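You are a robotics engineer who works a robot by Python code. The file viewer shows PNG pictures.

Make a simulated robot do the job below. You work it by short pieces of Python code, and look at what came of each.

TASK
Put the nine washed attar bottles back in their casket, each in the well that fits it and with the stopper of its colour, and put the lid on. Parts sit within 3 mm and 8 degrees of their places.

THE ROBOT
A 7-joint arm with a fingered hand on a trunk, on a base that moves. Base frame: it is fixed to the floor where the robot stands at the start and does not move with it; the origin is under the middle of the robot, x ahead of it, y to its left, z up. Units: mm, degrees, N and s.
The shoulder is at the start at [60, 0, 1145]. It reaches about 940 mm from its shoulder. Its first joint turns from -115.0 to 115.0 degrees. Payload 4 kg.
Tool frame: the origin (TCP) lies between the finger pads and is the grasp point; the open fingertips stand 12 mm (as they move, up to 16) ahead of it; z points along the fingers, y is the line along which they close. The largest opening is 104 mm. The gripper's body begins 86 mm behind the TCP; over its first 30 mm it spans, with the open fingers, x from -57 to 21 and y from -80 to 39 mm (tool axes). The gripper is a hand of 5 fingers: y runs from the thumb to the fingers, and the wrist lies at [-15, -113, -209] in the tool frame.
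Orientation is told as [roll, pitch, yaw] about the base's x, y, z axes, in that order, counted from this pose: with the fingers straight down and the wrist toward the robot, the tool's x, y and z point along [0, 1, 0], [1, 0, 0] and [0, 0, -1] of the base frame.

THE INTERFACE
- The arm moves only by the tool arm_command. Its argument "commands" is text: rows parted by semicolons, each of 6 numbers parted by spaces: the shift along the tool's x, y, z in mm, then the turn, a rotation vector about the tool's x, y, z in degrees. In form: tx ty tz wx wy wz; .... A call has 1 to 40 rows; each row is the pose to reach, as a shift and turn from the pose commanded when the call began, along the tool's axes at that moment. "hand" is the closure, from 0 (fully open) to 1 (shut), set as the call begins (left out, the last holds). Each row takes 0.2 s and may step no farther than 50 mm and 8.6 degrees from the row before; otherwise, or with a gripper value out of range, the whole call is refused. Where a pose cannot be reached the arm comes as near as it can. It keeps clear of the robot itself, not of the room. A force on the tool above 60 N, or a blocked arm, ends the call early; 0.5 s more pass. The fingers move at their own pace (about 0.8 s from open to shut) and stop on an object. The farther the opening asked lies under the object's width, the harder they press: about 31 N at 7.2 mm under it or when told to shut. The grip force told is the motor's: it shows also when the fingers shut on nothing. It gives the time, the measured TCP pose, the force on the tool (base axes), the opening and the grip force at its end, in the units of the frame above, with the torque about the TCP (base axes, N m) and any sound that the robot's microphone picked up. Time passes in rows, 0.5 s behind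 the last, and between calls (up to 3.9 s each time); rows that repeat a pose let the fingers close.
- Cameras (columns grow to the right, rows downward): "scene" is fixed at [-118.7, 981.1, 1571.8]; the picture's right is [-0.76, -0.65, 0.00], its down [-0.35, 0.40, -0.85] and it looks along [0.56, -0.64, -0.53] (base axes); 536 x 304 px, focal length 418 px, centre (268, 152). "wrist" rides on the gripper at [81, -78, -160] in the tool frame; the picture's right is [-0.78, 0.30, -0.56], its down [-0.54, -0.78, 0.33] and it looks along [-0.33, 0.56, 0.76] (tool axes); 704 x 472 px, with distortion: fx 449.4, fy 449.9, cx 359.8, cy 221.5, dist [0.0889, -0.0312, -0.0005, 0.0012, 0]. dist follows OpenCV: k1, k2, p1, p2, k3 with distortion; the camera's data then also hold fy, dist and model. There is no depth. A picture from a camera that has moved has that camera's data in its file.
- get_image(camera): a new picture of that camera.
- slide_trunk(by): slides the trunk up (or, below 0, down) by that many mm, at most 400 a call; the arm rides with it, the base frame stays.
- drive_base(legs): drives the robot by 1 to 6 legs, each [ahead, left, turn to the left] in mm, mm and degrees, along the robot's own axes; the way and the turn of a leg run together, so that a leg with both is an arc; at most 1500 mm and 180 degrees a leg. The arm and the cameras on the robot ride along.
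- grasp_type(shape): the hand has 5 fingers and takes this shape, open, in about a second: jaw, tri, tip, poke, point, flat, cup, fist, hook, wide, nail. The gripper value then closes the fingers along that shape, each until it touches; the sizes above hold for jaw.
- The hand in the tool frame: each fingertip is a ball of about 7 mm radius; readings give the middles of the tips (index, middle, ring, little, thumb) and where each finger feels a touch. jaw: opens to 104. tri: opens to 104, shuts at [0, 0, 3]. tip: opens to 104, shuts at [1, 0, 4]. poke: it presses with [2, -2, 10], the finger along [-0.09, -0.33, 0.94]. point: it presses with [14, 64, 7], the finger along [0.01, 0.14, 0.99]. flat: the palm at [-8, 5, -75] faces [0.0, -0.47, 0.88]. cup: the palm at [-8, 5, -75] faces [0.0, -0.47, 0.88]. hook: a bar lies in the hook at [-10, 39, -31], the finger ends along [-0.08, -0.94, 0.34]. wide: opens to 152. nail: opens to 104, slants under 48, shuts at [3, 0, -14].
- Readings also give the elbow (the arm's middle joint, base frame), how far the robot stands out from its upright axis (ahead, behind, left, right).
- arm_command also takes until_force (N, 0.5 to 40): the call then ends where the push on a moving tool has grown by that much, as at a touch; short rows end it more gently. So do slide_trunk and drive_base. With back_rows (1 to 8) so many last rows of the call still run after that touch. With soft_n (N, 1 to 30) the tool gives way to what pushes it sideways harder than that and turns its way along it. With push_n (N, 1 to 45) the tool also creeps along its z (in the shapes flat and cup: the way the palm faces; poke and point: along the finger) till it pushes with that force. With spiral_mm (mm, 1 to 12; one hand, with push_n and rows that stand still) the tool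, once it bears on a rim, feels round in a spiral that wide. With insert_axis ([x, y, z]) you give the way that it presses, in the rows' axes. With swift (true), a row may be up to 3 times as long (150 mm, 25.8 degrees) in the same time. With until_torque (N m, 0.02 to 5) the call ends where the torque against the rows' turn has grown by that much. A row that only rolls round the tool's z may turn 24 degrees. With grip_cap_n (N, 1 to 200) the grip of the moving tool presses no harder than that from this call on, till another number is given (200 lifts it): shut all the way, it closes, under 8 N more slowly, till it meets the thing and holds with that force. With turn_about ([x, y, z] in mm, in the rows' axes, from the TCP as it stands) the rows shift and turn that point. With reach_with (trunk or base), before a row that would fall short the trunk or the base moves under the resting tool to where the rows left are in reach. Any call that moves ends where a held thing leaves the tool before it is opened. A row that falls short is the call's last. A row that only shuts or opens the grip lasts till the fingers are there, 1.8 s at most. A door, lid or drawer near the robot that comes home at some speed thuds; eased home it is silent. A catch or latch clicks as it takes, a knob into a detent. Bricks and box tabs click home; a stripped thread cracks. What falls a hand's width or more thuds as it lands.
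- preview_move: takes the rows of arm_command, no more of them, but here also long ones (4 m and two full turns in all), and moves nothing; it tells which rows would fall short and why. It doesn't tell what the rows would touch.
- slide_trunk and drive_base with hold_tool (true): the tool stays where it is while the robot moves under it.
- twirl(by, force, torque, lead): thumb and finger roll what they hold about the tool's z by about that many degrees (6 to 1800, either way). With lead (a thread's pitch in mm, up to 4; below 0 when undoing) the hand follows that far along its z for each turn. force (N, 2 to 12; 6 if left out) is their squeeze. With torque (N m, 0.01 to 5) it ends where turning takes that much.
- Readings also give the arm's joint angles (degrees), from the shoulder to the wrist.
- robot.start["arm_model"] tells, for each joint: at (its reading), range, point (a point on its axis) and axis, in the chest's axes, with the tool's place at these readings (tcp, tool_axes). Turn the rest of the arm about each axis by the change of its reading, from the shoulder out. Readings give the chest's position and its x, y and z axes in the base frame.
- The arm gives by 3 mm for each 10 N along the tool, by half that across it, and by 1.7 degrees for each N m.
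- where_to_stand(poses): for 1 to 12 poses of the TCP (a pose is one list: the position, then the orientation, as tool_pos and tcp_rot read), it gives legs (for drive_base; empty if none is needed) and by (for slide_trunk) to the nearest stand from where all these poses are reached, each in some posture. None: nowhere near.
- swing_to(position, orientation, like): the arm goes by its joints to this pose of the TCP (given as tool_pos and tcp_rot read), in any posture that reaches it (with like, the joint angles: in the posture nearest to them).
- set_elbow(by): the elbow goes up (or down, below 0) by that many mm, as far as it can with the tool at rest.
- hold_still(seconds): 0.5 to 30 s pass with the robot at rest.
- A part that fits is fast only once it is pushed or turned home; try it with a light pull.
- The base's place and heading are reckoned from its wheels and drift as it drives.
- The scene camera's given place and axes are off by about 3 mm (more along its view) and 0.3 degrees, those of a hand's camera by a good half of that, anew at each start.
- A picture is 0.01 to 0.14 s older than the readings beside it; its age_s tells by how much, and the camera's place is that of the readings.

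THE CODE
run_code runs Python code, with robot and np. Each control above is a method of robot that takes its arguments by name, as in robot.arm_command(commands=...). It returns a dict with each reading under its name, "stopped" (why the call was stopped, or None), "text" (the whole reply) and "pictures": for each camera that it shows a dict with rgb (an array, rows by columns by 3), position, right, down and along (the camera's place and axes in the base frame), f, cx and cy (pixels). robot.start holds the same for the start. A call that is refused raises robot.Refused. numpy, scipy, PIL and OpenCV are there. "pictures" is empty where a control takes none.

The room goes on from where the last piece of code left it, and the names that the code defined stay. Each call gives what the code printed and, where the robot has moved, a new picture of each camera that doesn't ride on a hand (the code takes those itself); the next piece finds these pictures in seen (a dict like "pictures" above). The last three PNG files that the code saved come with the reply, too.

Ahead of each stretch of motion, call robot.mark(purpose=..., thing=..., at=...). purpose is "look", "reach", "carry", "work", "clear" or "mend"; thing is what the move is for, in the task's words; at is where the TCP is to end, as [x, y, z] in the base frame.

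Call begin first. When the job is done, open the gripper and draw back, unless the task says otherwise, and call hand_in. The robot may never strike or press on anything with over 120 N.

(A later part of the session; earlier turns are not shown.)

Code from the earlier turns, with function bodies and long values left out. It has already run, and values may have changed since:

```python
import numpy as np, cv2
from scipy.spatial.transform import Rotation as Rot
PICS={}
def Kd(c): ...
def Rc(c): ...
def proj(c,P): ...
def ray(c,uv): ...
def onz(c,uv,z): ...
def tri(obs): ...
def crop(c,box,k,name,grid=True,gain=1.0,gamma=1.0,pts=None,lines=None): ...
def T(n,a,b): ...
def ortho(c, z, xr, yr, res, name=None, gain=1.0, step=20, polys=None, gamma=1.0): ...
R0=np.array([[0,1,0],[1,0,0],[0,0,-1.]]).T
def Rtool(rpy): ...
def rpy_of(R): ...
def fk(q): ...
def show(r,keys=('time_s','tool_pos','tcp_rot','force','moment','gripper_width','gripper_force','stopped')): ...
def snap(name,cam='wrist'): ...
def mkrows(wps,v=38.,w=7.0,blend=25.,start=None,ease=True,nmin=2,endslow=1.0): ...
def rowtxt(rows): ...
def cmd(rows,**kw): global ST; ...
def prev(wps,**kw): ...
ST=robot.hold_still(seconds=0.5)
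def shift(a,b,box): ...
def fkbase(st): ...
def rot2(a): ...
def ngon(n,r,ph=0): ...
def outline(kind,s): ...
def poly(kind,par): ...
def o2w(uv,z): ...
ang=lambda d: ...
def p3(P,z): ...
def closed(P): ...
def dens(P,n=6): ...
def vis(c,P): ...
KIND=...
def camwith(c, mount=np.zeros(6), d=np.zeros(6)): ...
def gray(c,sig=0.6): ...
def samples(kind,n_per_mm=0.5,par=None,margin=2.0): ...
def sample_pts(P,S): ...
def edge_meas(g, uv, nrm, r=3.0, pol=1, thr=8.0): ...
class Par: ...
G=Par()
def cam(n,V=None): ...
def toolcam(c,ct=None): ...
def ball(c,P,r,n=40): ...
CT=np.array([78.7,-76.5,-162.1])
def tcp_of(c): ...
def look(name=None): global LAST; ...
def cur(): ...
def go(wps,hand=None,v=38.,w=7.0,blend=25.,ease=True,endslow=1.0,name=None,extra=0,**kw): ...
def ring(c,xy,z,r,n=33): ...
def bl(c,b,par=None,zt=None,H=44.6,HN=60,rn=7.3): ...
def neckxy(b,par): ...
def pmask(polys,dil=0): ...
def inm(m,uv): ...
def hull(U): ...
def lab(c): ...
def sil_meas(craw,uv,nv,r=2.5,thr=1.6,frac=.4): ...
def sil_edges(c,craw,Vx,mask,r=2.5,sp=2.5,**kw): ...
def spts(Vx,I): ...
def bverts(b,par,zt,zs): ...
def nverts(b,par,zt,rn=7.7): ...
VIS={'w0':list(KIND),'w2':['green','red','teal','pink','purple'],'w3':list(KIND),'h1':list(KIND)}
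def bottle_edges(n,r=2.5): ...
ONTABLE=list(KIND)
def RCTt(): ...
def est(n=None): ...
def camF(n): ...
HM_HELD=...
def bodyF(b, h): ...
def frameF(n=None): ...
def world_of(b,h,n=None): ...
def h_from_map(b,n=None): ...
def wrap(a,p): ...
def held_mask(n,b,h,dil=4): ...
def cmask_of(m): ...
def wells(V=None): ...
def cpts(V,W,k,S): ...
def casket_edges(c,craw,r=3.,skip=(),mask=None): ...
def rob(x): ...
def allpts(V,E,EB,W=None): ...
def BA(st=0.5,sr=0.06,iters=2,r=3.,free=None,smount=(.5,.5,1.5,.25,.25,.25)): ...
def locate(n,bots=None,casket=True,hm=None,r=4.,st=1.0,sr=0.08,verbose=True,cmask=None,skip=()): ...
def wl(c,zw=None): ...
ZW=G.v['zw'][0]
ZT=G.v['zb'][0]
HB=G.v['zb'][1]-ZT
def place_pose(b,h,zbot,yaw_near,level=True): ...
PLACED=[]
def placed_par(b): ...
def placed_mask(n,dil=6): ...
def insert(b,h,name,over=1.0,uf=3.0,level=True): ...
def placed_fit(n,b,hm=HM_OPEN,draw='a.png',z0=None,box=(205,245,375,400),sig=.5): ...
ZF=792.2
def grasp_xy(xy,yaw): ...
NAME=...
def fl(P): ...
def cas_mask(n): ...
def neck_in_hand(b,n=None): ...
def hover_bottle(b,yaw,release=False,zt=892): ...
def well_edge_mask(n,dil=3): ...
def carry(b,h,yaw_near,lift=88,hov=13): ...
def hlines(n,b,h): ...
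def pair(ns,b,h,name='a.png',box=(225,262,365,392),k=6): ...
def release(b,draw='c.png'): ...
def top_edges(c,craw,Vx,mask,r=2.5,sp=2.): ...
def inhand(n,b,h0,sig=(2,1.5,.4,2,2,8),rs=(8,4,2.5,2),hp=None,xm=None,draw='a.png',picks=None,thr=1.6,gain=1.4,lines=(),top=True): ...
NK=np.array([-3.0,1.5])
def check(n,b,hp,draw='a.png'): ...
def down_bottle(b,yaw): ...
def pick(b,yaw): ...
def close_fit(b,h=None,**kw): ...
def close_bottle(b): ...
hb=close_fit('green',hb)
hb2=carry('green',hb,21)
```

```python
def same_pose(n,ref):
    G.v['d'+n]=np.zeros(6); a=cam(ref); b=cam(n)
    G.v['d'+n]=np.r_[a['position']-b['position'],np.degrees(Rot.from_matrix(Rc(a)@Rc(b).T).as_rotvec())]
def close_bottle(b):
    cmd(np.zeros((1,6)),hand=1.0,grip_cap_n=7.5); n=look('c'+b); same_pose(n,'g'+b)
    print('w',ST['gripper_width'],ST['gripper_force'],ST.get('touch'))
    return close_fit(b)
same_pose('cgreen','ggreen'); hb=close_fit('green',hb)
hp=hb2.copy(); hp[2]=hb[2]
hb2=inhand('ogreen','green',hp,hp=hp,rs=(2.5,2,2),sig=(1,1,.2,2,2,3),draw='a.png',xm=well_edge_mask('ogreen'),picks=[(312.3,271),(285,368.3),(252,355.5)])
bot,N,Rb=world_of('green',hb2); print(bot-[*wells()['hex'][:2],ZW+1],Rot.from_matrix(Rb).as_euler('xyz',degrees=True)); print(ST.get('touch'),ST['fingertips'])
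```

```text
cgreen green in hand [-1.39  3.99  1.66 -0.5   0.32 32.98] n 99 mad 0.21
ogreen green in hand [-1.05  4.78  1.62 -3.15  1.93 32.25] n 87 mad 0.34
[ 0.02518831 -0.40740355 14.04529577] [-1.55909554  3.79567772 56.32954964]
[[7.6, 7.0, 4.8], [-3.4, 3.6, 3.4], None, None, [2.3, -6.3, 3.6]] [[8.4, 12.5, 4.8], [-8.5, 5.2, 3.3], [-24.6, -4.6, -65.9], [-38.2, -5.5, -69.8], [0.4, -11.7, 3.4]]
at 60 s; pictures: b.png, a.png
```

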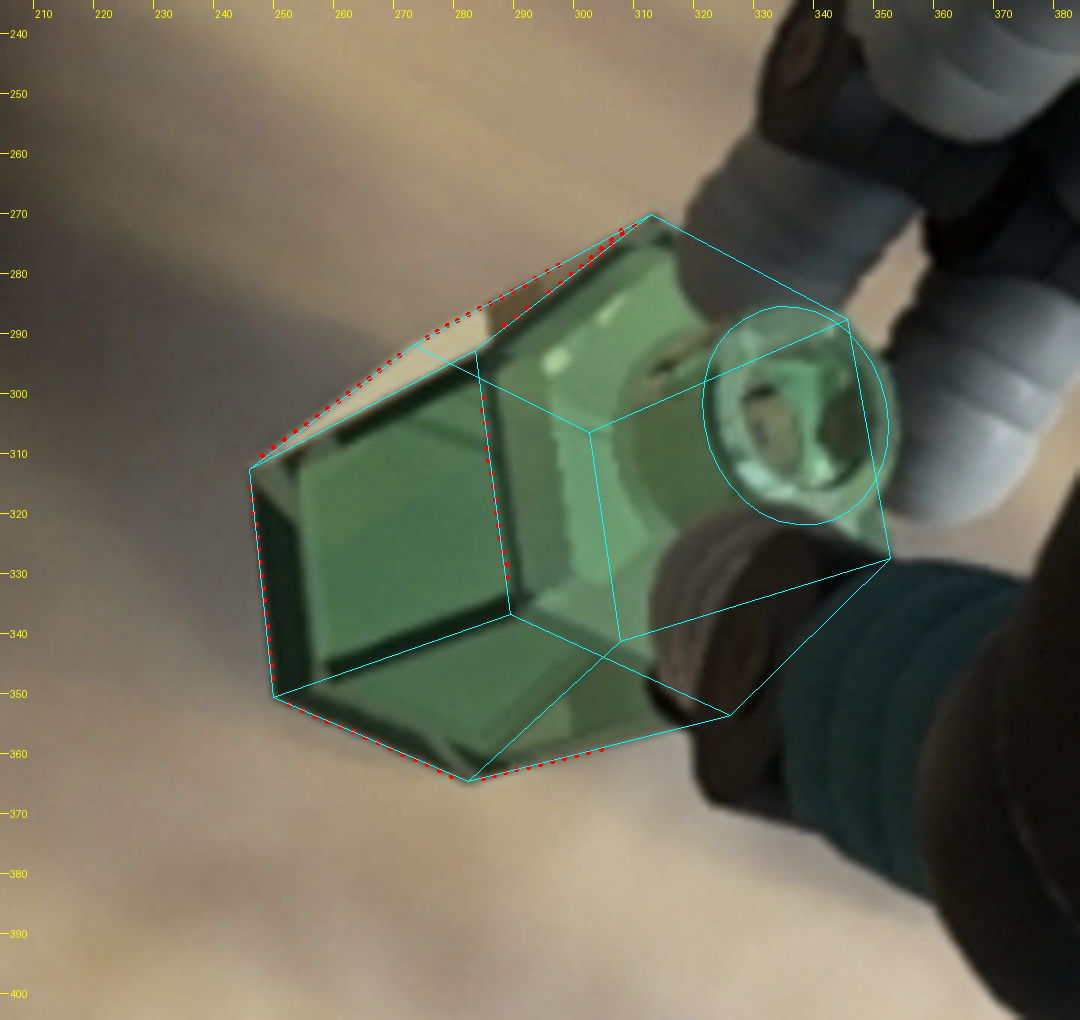

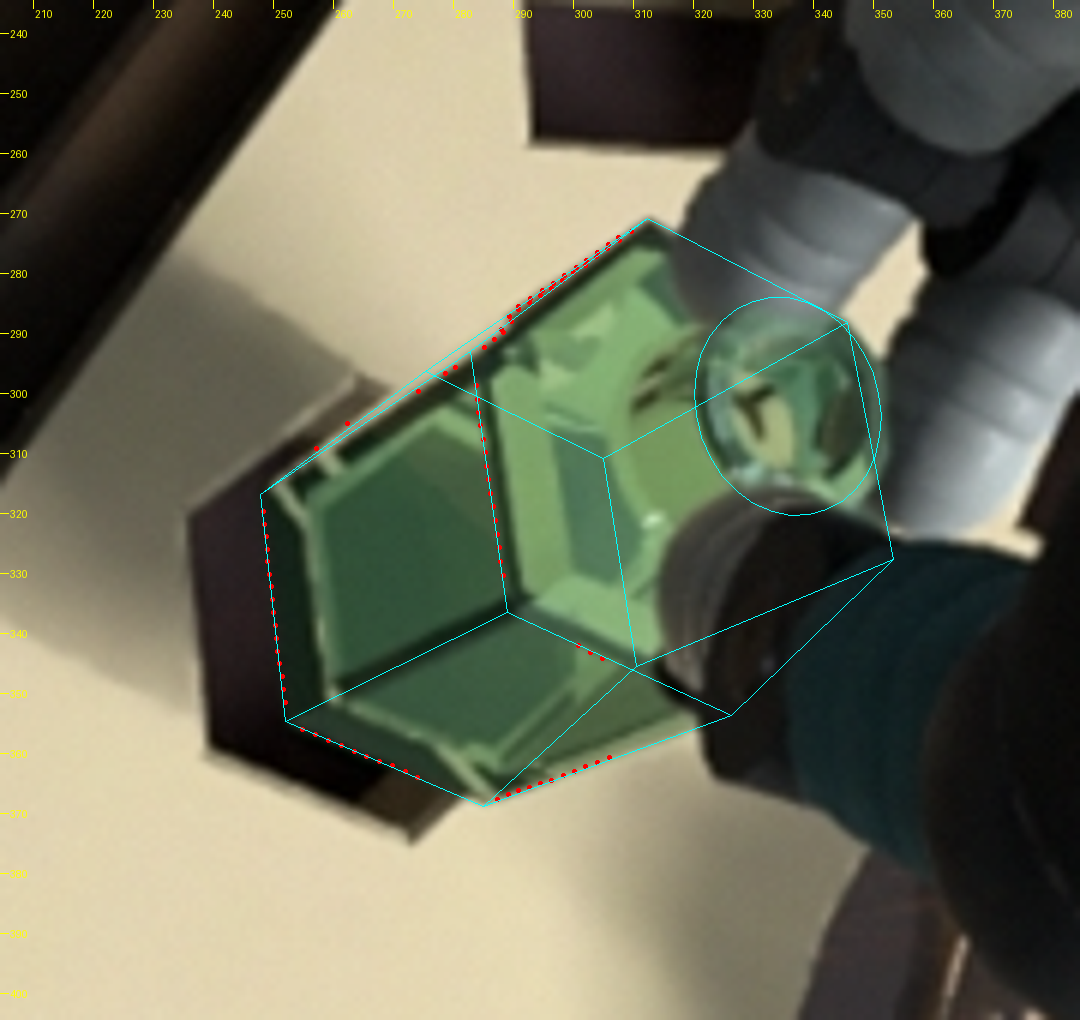

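```python
insert('green',hb2,'igreen',level=True,over=1.5)
```

```text
before: foot-well [ 0.03 -0.41] z 828.8
igreen located [ 0.82  1.25 -0.08 -0.   -0.03 -0.07] n 74 mad 0.17 tcp [605.9 281.2 873.4]
t 61.4 stop stopped in row 5: the force on the tool changed by as much as was asked; the commanded pose now lies on the row's line, as far along as the tool got F [-0.7, -0.9, -0.7] M [-0.02, -0.01, 0.01] w 4.2 7.6 foot (if not slipped) [-0.04  0.32] above floor 23.0 None
at 61 s; pictures: scene, a.png
```

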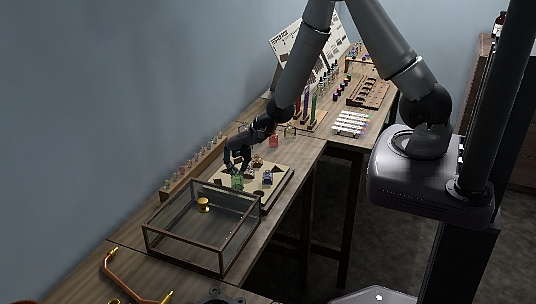

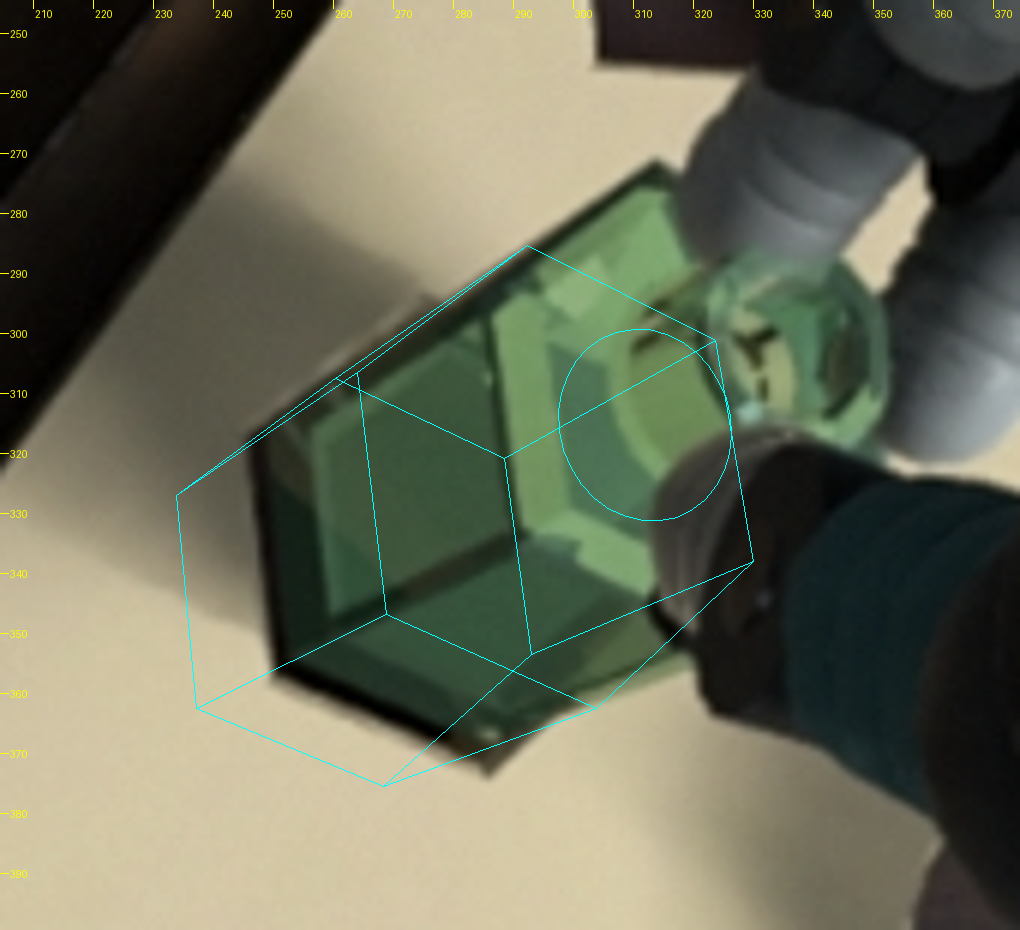

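```python
print(ST['text'])
W=wells()['hex']; c=cam('igreen')
L=[proj(c,p3(closed(poly('hex',W)),ZW))]
h3=inhand('igreen','green',hb2,hp=hb2,rs=(2.,2),sig=(1,1,.5,2,2,3),draw=None,xm=well_edge_mask('igreen',5),picks=[(314,270.7),(286,369),(252,353.7)])
a=crop(PICS['igreen'],(235,262,335,385),9,'a.png',gain=1.6,gamma=.7)
crop(PICS['igreen'],(235,262,335,385),9,'b.png',gain=1.6,gamma=.7,lines=L+hlines('igreen','green',h3))
bot,N,Rb=world_of('green',h3); print(bot-[*W[:2],ZW+1],Rot.from_matrix(Rb).as_euler('xyz',degrees=True))
crop(PICS['igreen'],(0,0,480,472),2,'c.png',lines=wl(c))
```

```text
time_s: 61.4
tool_pos: [604.6, 280.2, 873.7]
tcp_rot: [3.3, -1.9, 25.2]
force: [-0.7, -0.9, -0.7]
moment: [-0.02, -0.01, 0.01]
gripper_width: 4.2
gripper_force: 7.6
shape: tri
fingertips: [[8.2, 12.4, 5.0], [-9.4, 6.1, 3.0], [-24.6, -4.6, -65.9], [-38.2, -5.5, -69.8], [0.4, -11.7, 3.4]]
touch: [[6.7, 7.7, 3.7], [-3.1, 4.7, 3.5], -, -, [3.4, -8.1, 4.0]]
joint angles: [5.2, 42.0, 8.7, 118.5, -6.1, -18.7, -0.7]
elbow: [407.9, 131.7, 1406.3]
joints allow a turn about the tool's z of: [210.0, -210.0]
trunk travel left (down, up): [-726.0, 264.0]
robot x, y, heading: [117.7, 65.3, 17.6]
stands out: [578.0, 276.0, 276.0, 276.0]
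chest position: [120.9, 66.7, 1145.3]
chest axes: [[0.9523, 0.3051, -0.0015], [-0.3051, 0.9523, -0.0007], [0.0013, 0.0011, 1.0]]
stopped in row 5: the force on the tool changed by as much as was asked; the commanded pose now lies on the row's line, as far along as the tool got
igreen green in hand [-1.1   4.81  1.7  -3.7   1.62 30.59] n 30 mad 0.12
[ 0.45189976 -0.0641263   0.54428694] [-0.65654866 -0.10239389 55.8566641 ]
at 61 s; pictures: a.png, b.png, c.png
```

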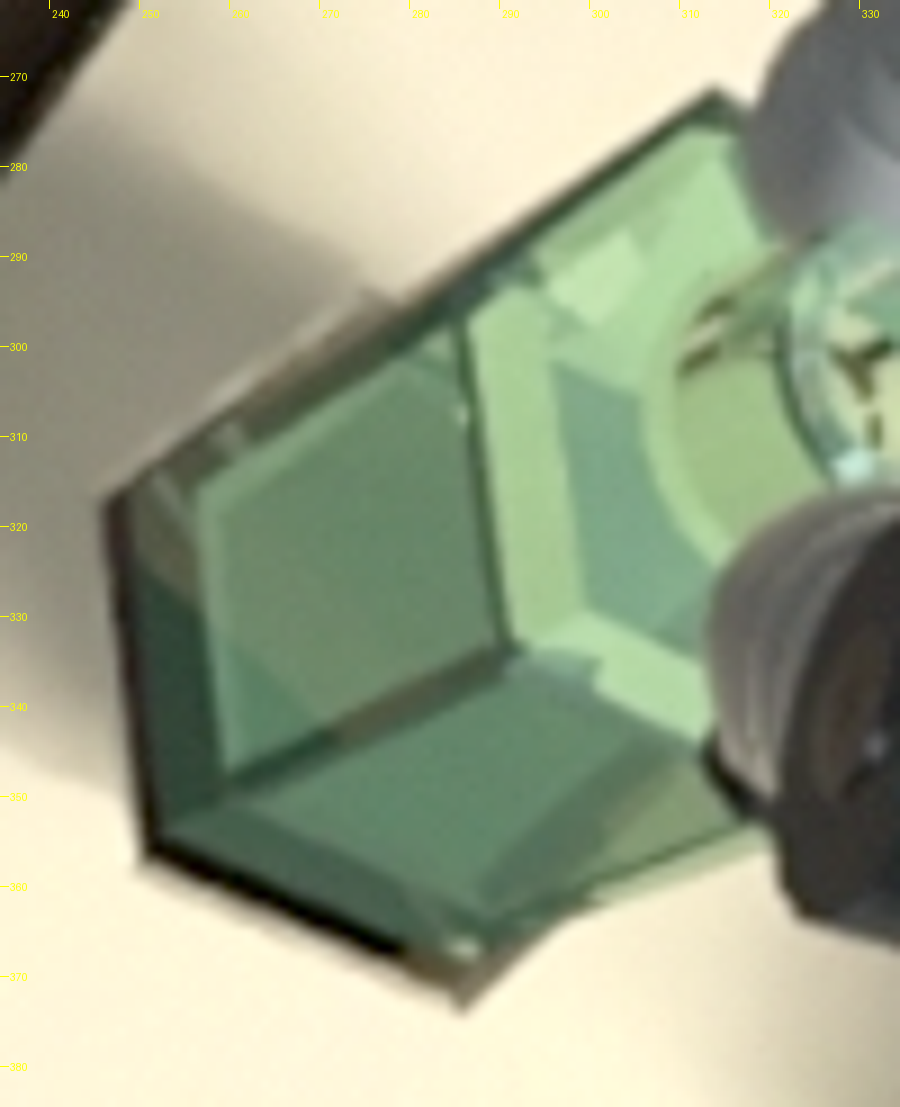

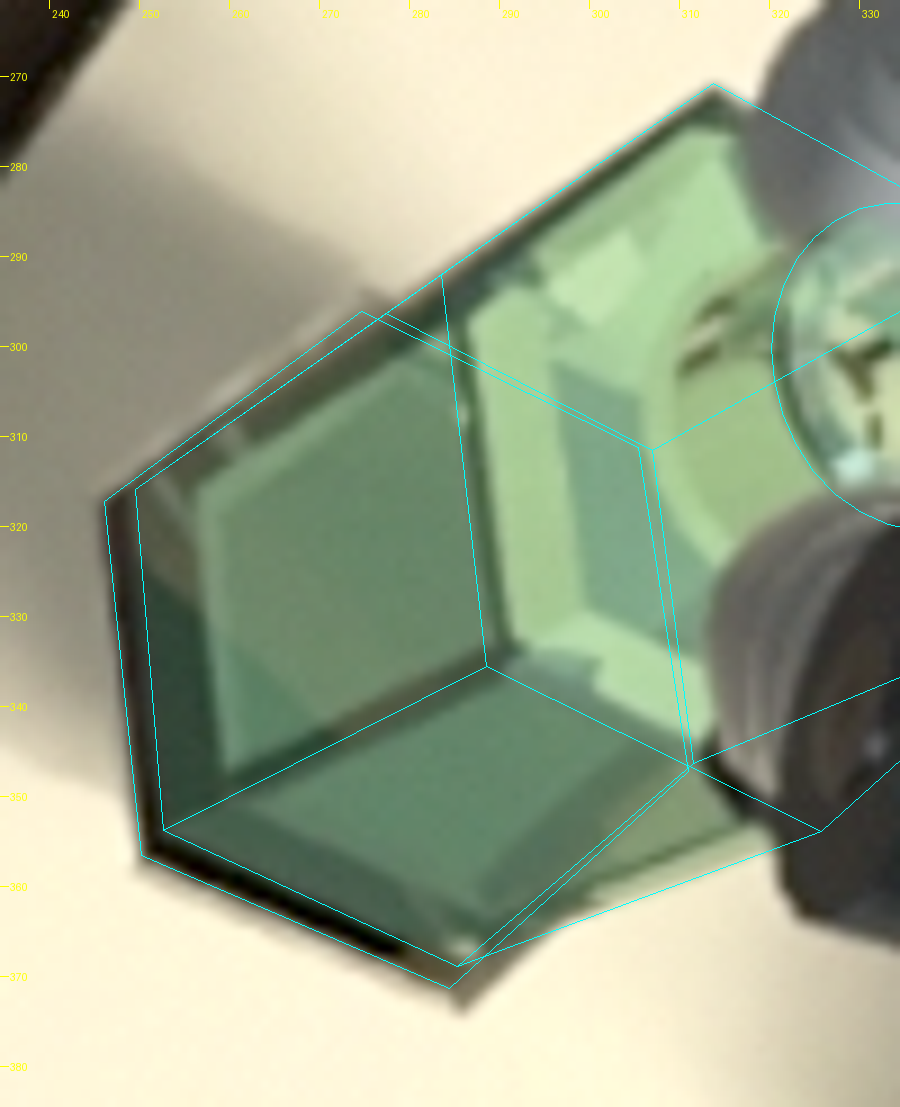

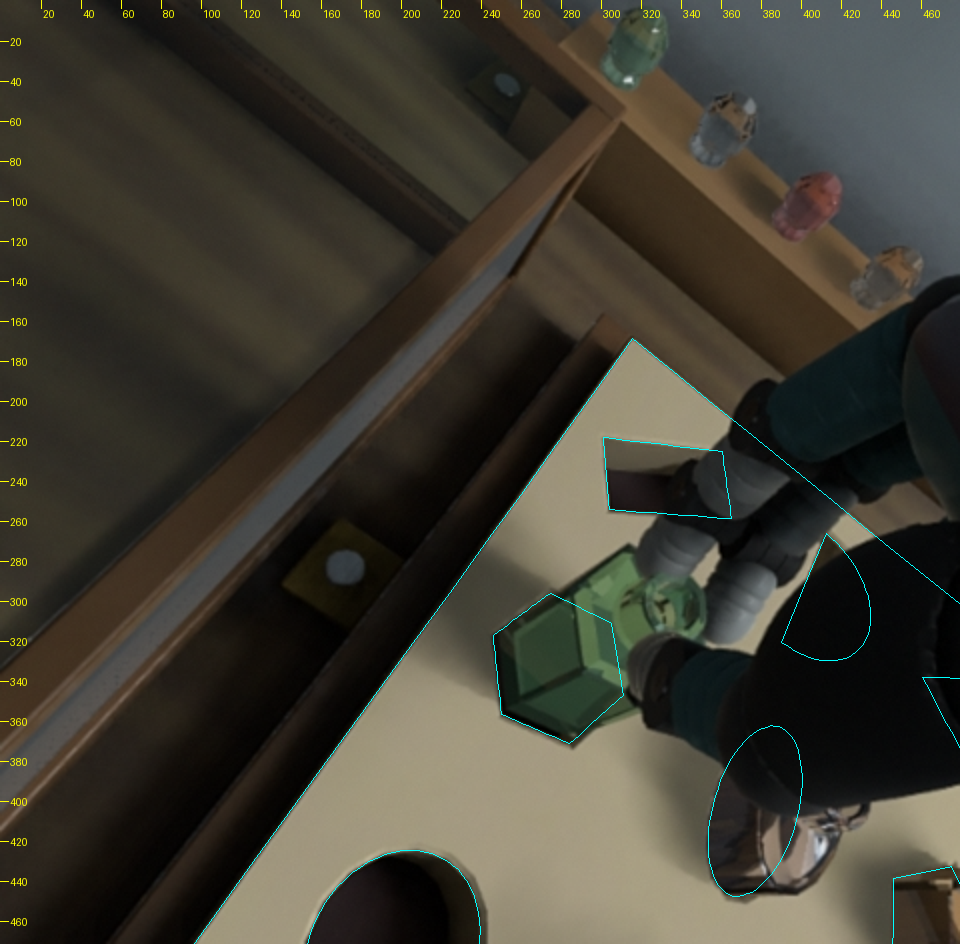

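```python
def along_ray(h,dz):
    # slide the in-hand estimate along the camera's line of sight so that its height changes by dz
    foot=h[:3]+[0,0,-55]; d=foot-R0@CT; o=h.copy(); o[:3]+=d/d[2]*dz; return o
h4=along_ray(h3,-.8)
def insert(b,h,name,over=1.5,uf=3.0,level=False):
    P,R=est(); bot,N,Rb=world_of(b,h); z0=bot[2]; yaw=rpy_of(R)[2]
    print('before: foot-well',(bot[:2]-wells()[KIND[b]][:2]).round(2),'z',z0.round(1))
    top=ZW+1
    zs=list(np.arange(z0,top+3.5,-4.))[1:]+[top+2.5,top+.8,top-.7,top-2.2,top-4,top-7.5,top-12,top-16,ZF+4,ZF+2.2,ZF+.6,ZF-over]
    zs=[z for z in zs if z<z0-.5]
    if z0<top+2: zs=[z0+.2]+zs
    rows=[]; nb=max(1,sum(z>top+2 for z in zs)-(z0>top+10))
    for i,z in enumerate(zs):
        Pp,Rp=place_pose(b,h,z,yaw,level); a=min(1,(i+1)/nb)
        d=Pp-P; d[:2]*=a
        rows.append(np.r_[R.T@d,a*np.degrees(Rot.from_matrix(R.T@Rp).as_rotvec())])
    cmd(np.array(rows),until_force=uf); look(name)
    m=np.maximum(held_mask(name,b,h,8),placed_mask(name))
    locate(name,[],cmask=cmask_of(m),hm=HM_HELD,skip=[KIND[x] for x in PLACED]+[KIND[b]])
    bot,N,Rb=world_of(b,h,name)
    print('t',ST['time_s'],'stop',ST['stopped'],'F',ST['force'],'M',ST['moment'],'w',ST['gripper_width'],ST['gripper_force'],'foot (if not slipped)',(bot[:2]-wells()[KIND[b]][:2]).round(2),'above floor',round(bot[2]-ZF,1),ST.get('sound'))
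    c=cam(name); crop(PICS[name],(205,245,375,400),5,'a.png',gain=1.3,lines=bl(c,b,placed_par(b),ZF,HB))
    return bot[2]-ZF
r_=insert('green',h4,'igreen2',level=True,uf=4)
```

```text
before: foot-well [ 0.83 -0.14] z 814.5
igreen2 located [ 0.32  0.02 -0.9   0.02 -0.   -0.02] n 70 mad 0.14 tcp [605.4 280.3 852. ]
t 64.3 stop stopped in row 10: the force on the tool changed by as much as was asked; the commanded pose now lies on the row's line, as far along as the tool got F [-0.9, 0.2, 0.9] M [0.01, 0.03, 0.02] w 3.5 7.4 foot (if not slipped) [-0.1 -0.8] above floor 1.0 None
at 64 s; pictures: scene, a.png
```

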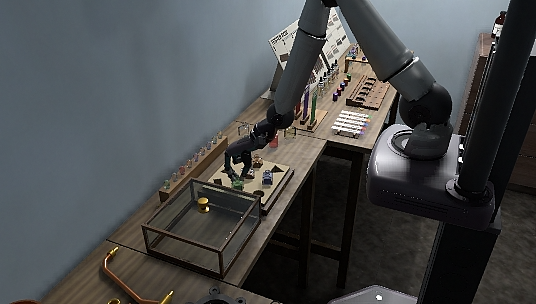

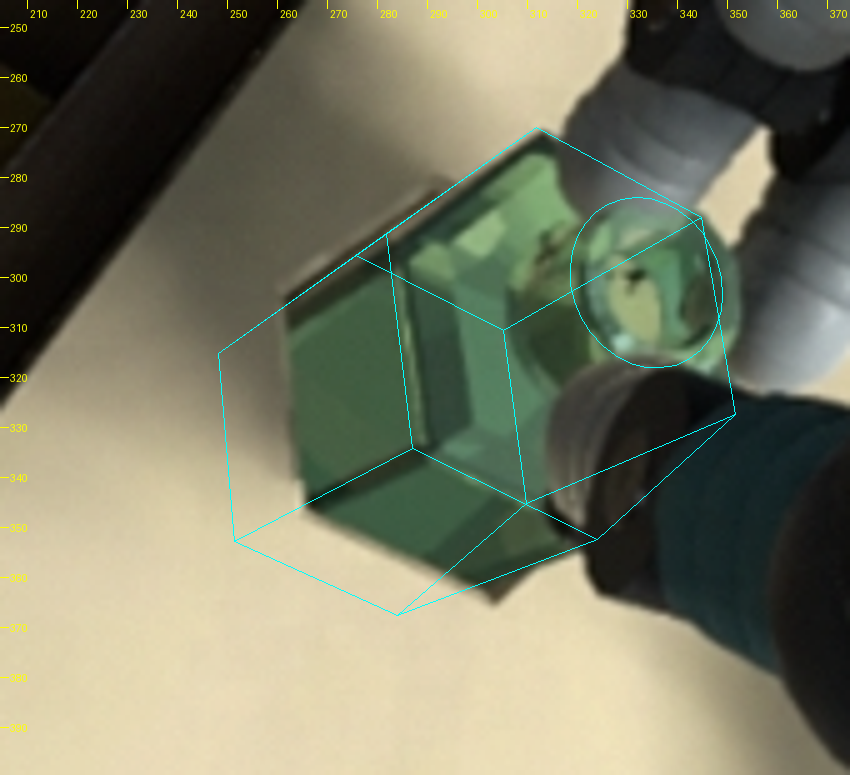

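```python
NK=np.array([-3.0,0.4])
release('green')
hb=pick('red',17)
```

```text
rgreen located [ 0.06  0.63 -0.06  0.   -0.   -0.02] n 70 mad 0.11 tcp [606.2 279.5 851.2]
rgreen green in well: dx,dy,dyaw,foot z [-1.9000e-01  1.9000e-01 -2.1000e-01  7.9303e+02] 48
hred rows 13 t 68.9 est [718.2 -13.  863.3] [ 0.04  0.39 17.26] err [1.1 0.6 0.3] read [718.3, -11.7, 863.3] F [-0.6, -0.6, -0.2] w 35.0 0.1 stop None
hred located [-0.04 -0.06 -0.34 -0.04  0.02  0.04] n 227 mad 0.31 tcp [718.2 -12.9 863. ]
neck in hand [ -4.09   0.08 -20.27]
gred rows 4 t 70.6 est [717.  -14.5 840.1] [-0.11 -0.13 16.83] err [-0.1 -0.9 -0.2] read [717.3, -14.4, 841.7] F [0.2, 0.3, -0.3] w 35.0 0.0 stop None
gred located [-0.34 -0.53  0.55 -0.03 -0.01  0.01] n 223 mad 0.33 tcp [716.7 -14.9 840.7]
neck in hand [-2.23  1.57  2.04]
w 13.9 6.6 [[5.9, 10.7, 12.8], None, None, None, [-0.1, -16.9, 7.0]]
cred red in hand [-4.14  0.28  2.15 -1.48  0.48 -9.72] n 43 mad 0.73
at 72 s; pictures: scene, c.png, a.png, b.png
```

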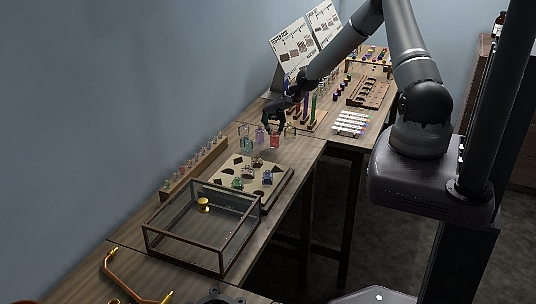

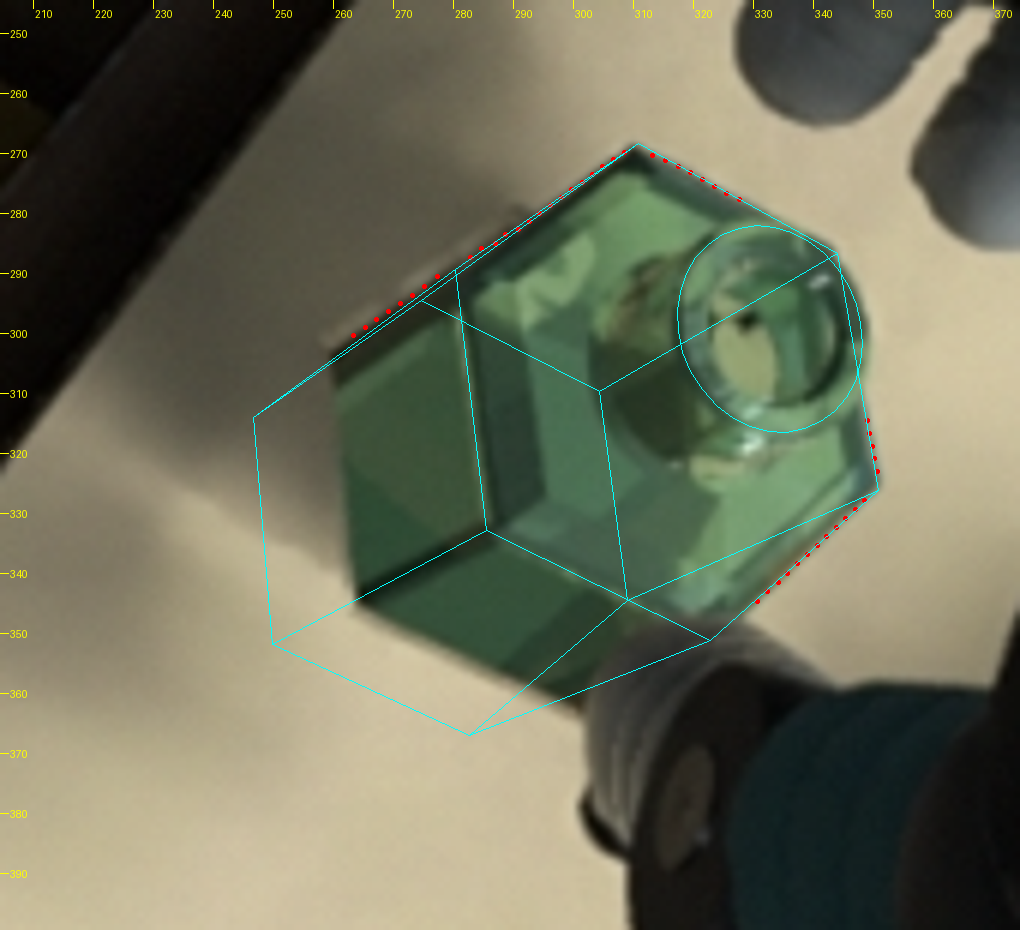

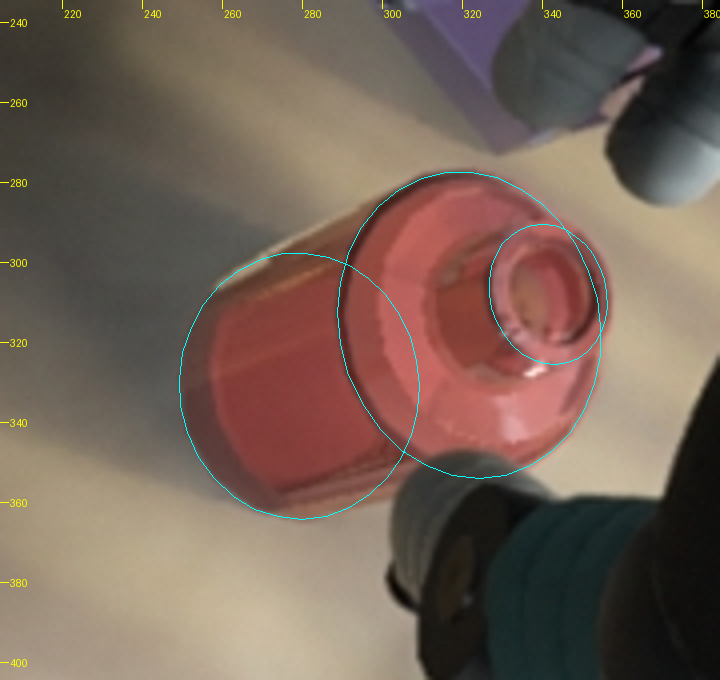

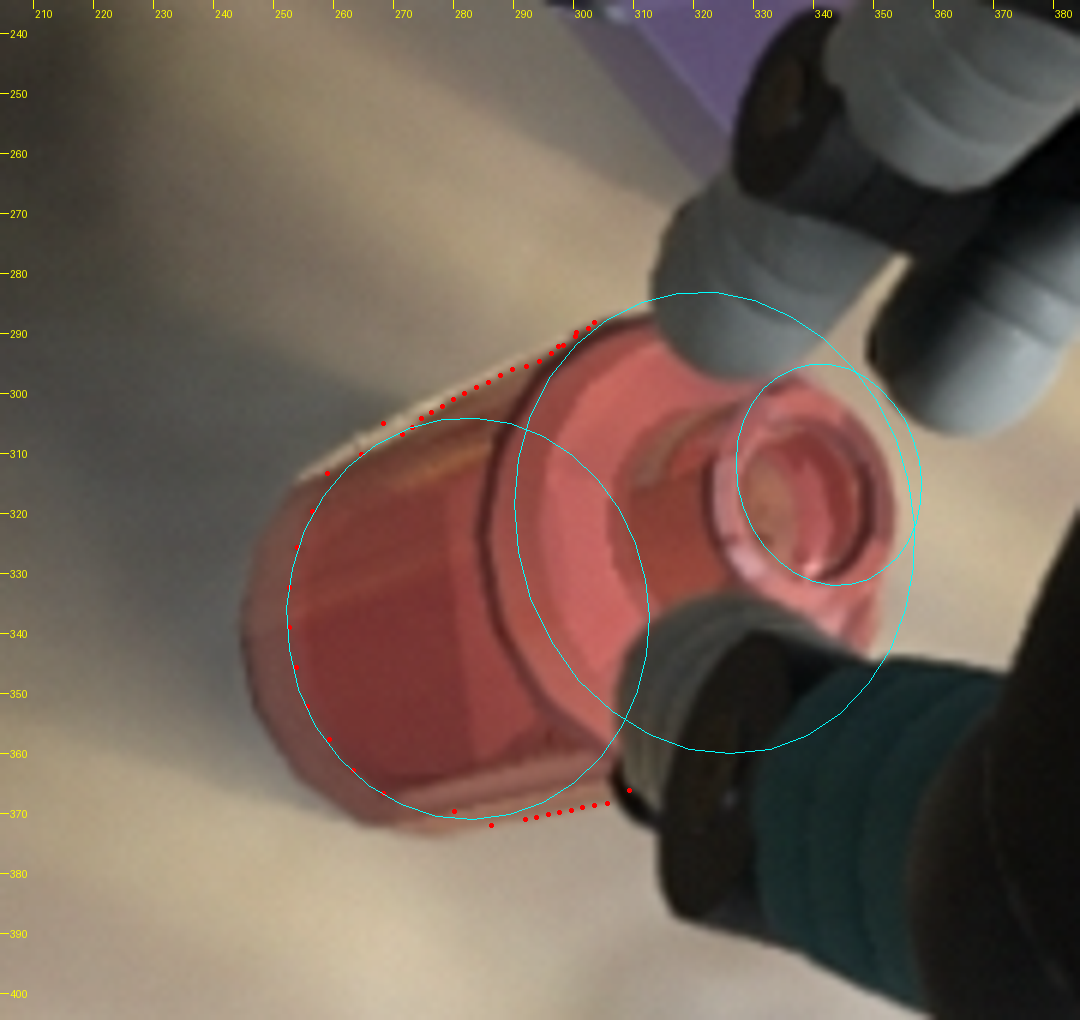

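```python
print(ST['text'])
h0=h_from_map('red','cred'); h0[:2]=[-7,1.5]
h=inhand('cred','red',h0,sig=(3,2,.15,1,1,1),rs=(3,2.5,2),draw='b.png')
print(world_of('red',h,'cred'))
```

```text
time_s: 72.1
tool_pos: [717.6, -14.0, 841.8]
tcp_rot: [0.0, -0.1, 16.8]
force: [-0.2, -0.1, 0.1]
mean force: [0.16, -0.05, 0.22]
moment: [-0.04, -0.04, 0.01]
gripper_width: 13.9
gripper_force: 6.6
shape: tri
fingertips: [[9.5, 9.3, 4.3], [-9.0, 12.6, 2.7], [-25.1, -7.1, -55.0], [-36.2, -8.0, -61.8], [-0.4, -20.0, 3.1]]
touch: [[5.9, 10.7, 12.8], -, -, -, [-0.1, -16.9, 7.0]]
joint angles: [60.5, 59.7, 33.0, 96.1, -38.8, 2.1, -9.8]
elbow: [394.8, -121.7, 1320.9]
joints allow a turn about the tool's z of: [210.0, -170.0]
trunk travel left (down, up): [-726.0, 264.0]
robot x, y, heading: [117.7, 65.3, 17.6]
stands out: [599.0, 276.0, 276.0, 334.0]
chest position: [120.2, 64.2, 1145.0]
chest axes: [[0.9523, 0.3051, -0.0013], [-0.3051, 0.9523, 0.0007], [0.0015, -0.0003, 1.0]]
cred red in hand [-7.44  2.06  2.04 -0.16 -0.17 -9.33] n 69 mad 0.35
(array([709.41293541, -15.31971192, 782.76006086]), array([709.00599415, -15.13370252, 842.7583925 ]), array([[ 0.99135995, -0.1309941 , -0.00678235],
       [ 0.13101733,  0.99137523,  0.00310016],
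       [ 0.00631776, -0.00396198,  0.99997219]]))
at 72 s; pictures: b.png
```

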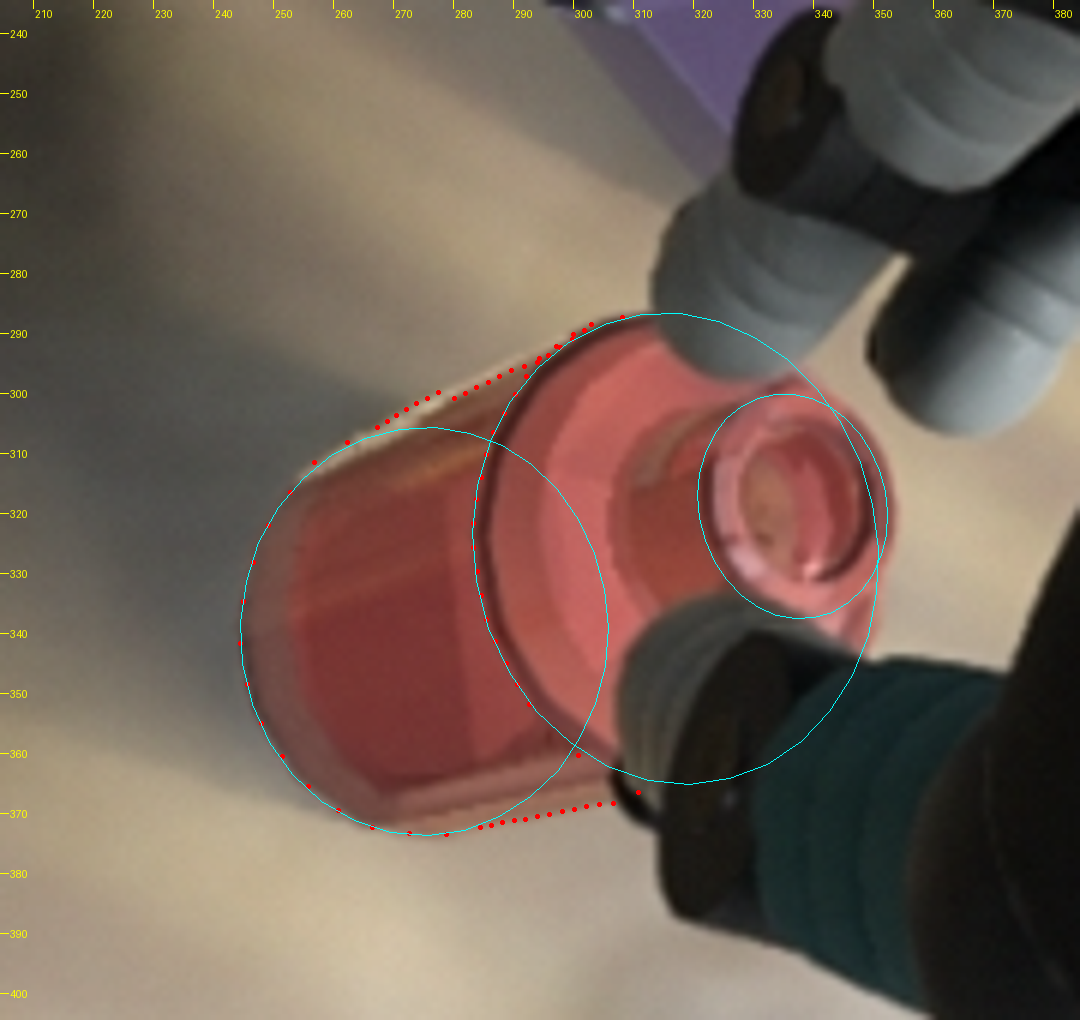

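```python
G.v['Bred0']=G.v['Bred'].copy()
for n in list(VIS): VIS[n]=[b for b in VIS[n] if b!='red']
G.v['Bred'][:2]=[709.3,-15.25]
xy=grasp_xy(G.v['Bred'][:2],17)
robot.mark(purpose='mend',thing=NAME['red'],at=fl([*xy,ZT+59.2]))
P,R=est()
go([(P+[0,0,1.6],R),([*xy,ZT+59.2],R)],hand=0.72,v=3,blend=0,name='gred')
del G.v['dgred']
locate('gred',['teal','purple','clear','yellow'],cmask=cas_mask('gred'),skip=[KIND[x] for x in PLACED])
h0=h_from_map('red'); h=inhand('gred','red',h0,sig=(3,2,.15,.2,.2,1),rs=(3,2.5,2),draw='a.png'); print(h0.round(2))
```

```text
gred rows 5 t 74.1 est [712.1 -15.7 841.9] [-0.23 -0.18 16.81] err [-0.1 -1.  -0. ] read [712.8, -13.6, 841.1] F [0.0, 0.7, -0.5] w 28.4 0.0 stop None
gred located [ 0.15  0.98  0.73 -0.05  0.02 -0.01] n 168 mad 0.25 tcp [712.6 -14.1 842.1]
gred red in hand [ 0.82 -0.88  0.71 -0.08 -0.06 -9.26] n 56 mad 0.41
[-3.52 -0.15  0.71  0.    0.   -9.21]
at 74 s; pictures: scene, a.png
```

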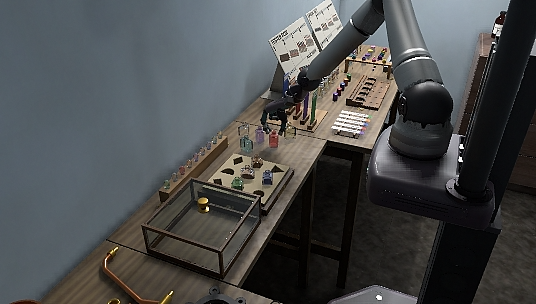

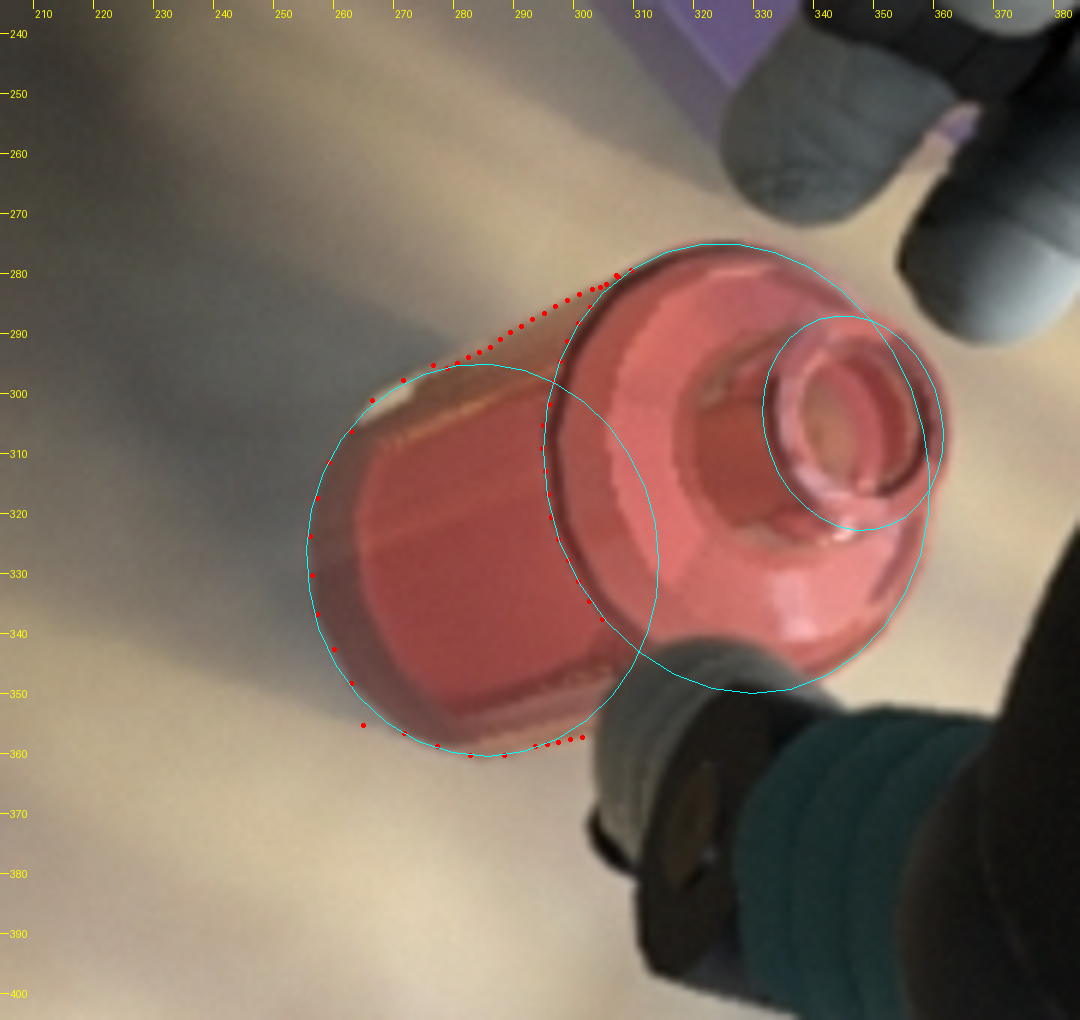

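```python
bot,N,Rb=world_of('red',h); G.v['Bred'][:2]=bot[:2]
d=h[:2]-NK
cmd(np.array([[d[1]*.8,d[0]*.8,0,0,0,0]]*5),hand=1.0,grip_cap_n=7.5); n=look('cred'); G.v.pop('dcred',None)
locate('cred',['teal','purple','clear','yellow'],cmask=cas_mask('cred'),skip=[KIND[x] for x in PLACED],hm=HM_HELD)
print('w',ST['gripper_width'],ST['gripper_force'],ST.get('touch'),ST['fingertips'])
hb=close_fit('red')
```

```text
cred located [-0.51 -0.72  0.06 -0.01 -0.01  0.03] n 179 mad 0.24 tcp [714.8 -14.2 842.1]
w 7.7 5.3 [[5.0, 4.5, 4.0], [-4.8, 7.8, 4.5], None, None, [0.0, -6.8, 2.8]] [[8.4, 9.9, 4.1], [-8.8, 10.5, 3.7], [-24.6, -6.5, -58.9], [-36.2, -7.8, -66.0], [0.6, -12.1, 2.8]]
cred red in hand [-1.06  0.16  0.77  0.17  0.09 -9.83] n 61 mad 0.3
at 76 s; pictures: scene, b.png
```

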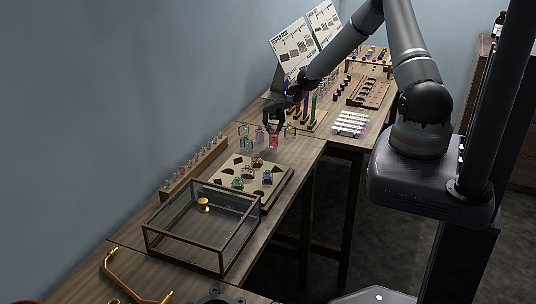

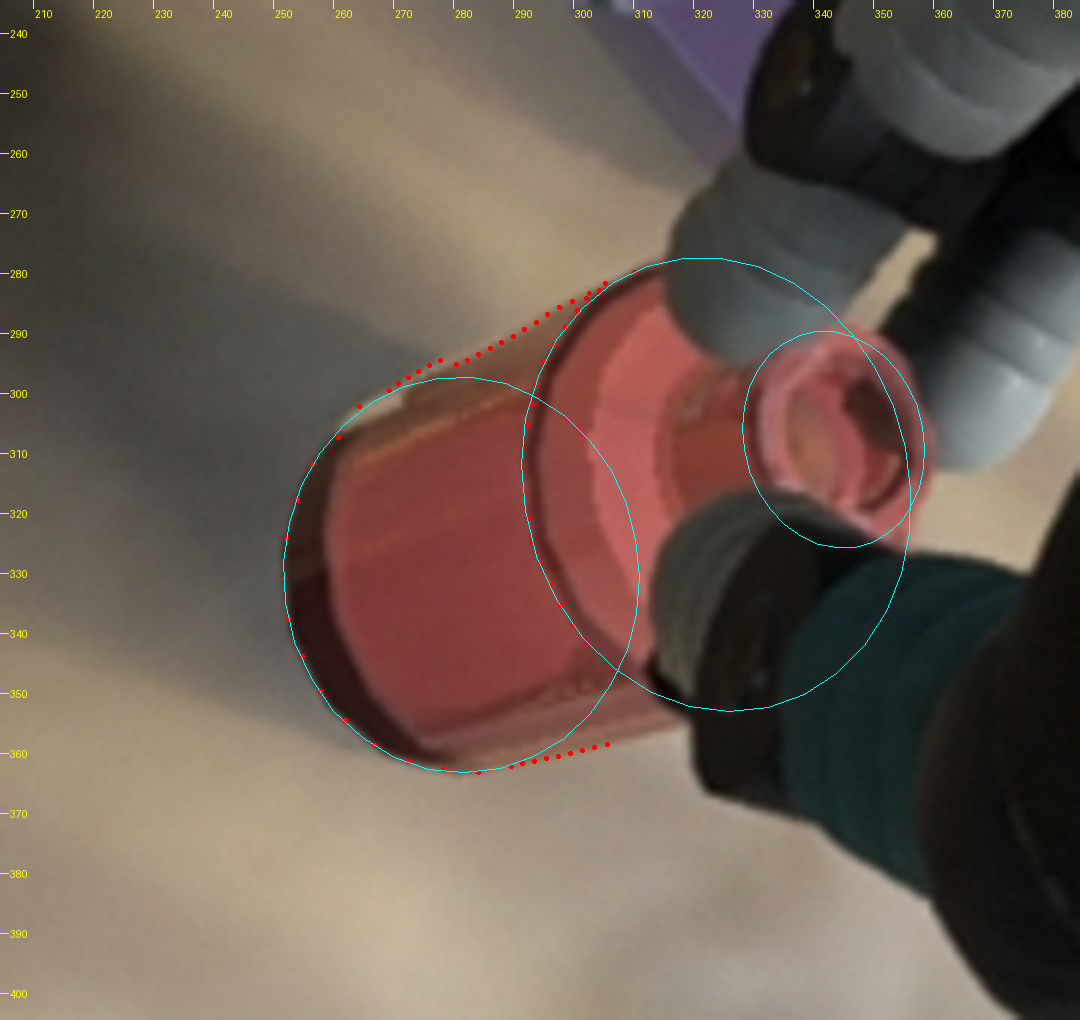

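```python
NK=np.array([-1.6,0.2]); ZG=58.9
def down_bottle(b,yaw):
    xy=grasp_xy(neckxy(b,G.v['B'+b]),yaw)
    go([([*xy,ZT+ZG],yaw)],name='g'+b,v=14)
    locate('g'+b,ONTABLE,cmask=cas_mask('g'+b),skip=[KIND[x] for x in PLACED])
    h=neck_in_hand(b); print('neck in hand',h)
    crop(PICS['g'+b],(205,235,385,405),4,'a.png',gain=1.3,lines=bl(cam('g'+b),b,H=HB))
    return h
def pick(b,yaw):
    hover_bottle(b,yaw); h=down_bottle(b,yaw)
    if abs(h[0]-NK[0])<2.5 and abs(h[1]-NK[1])<1.6 and -0.6<h[2]<1.5: return close_bottle(b)
    print('not closed')
hb2=carry('red',hb,20)
```

```text
ored rows 15 t 79.8 est [538.2 262.6 887.5] [ 0.11 -0.03 20.21] err [-1.  -2.   0.5] read [538.0, 264.1, 888.8] F [-0.3, 0.7, -0.3] w 7.2 5.4 stop None
ored located [ 0.73  1.07  0.19 -0.03  0.    0.02] n 138 mad 0.12 tcp [539.  263.8 887.7]
ored red in hand [-1.11  0.59  0.72  1.06 -0.06 -9.94] n 48 mad 0.22
as gripped foot-well [-0.22 -0.7 ] foot z 828.5 tilt [0.3 0.1] dyaw 0.1
as seen foot-well [-0.58  0.62] foot z 828.5 tilt [1.2 0.1] dyaw 0.0
at 80 s; pictures: scene, a.png
```

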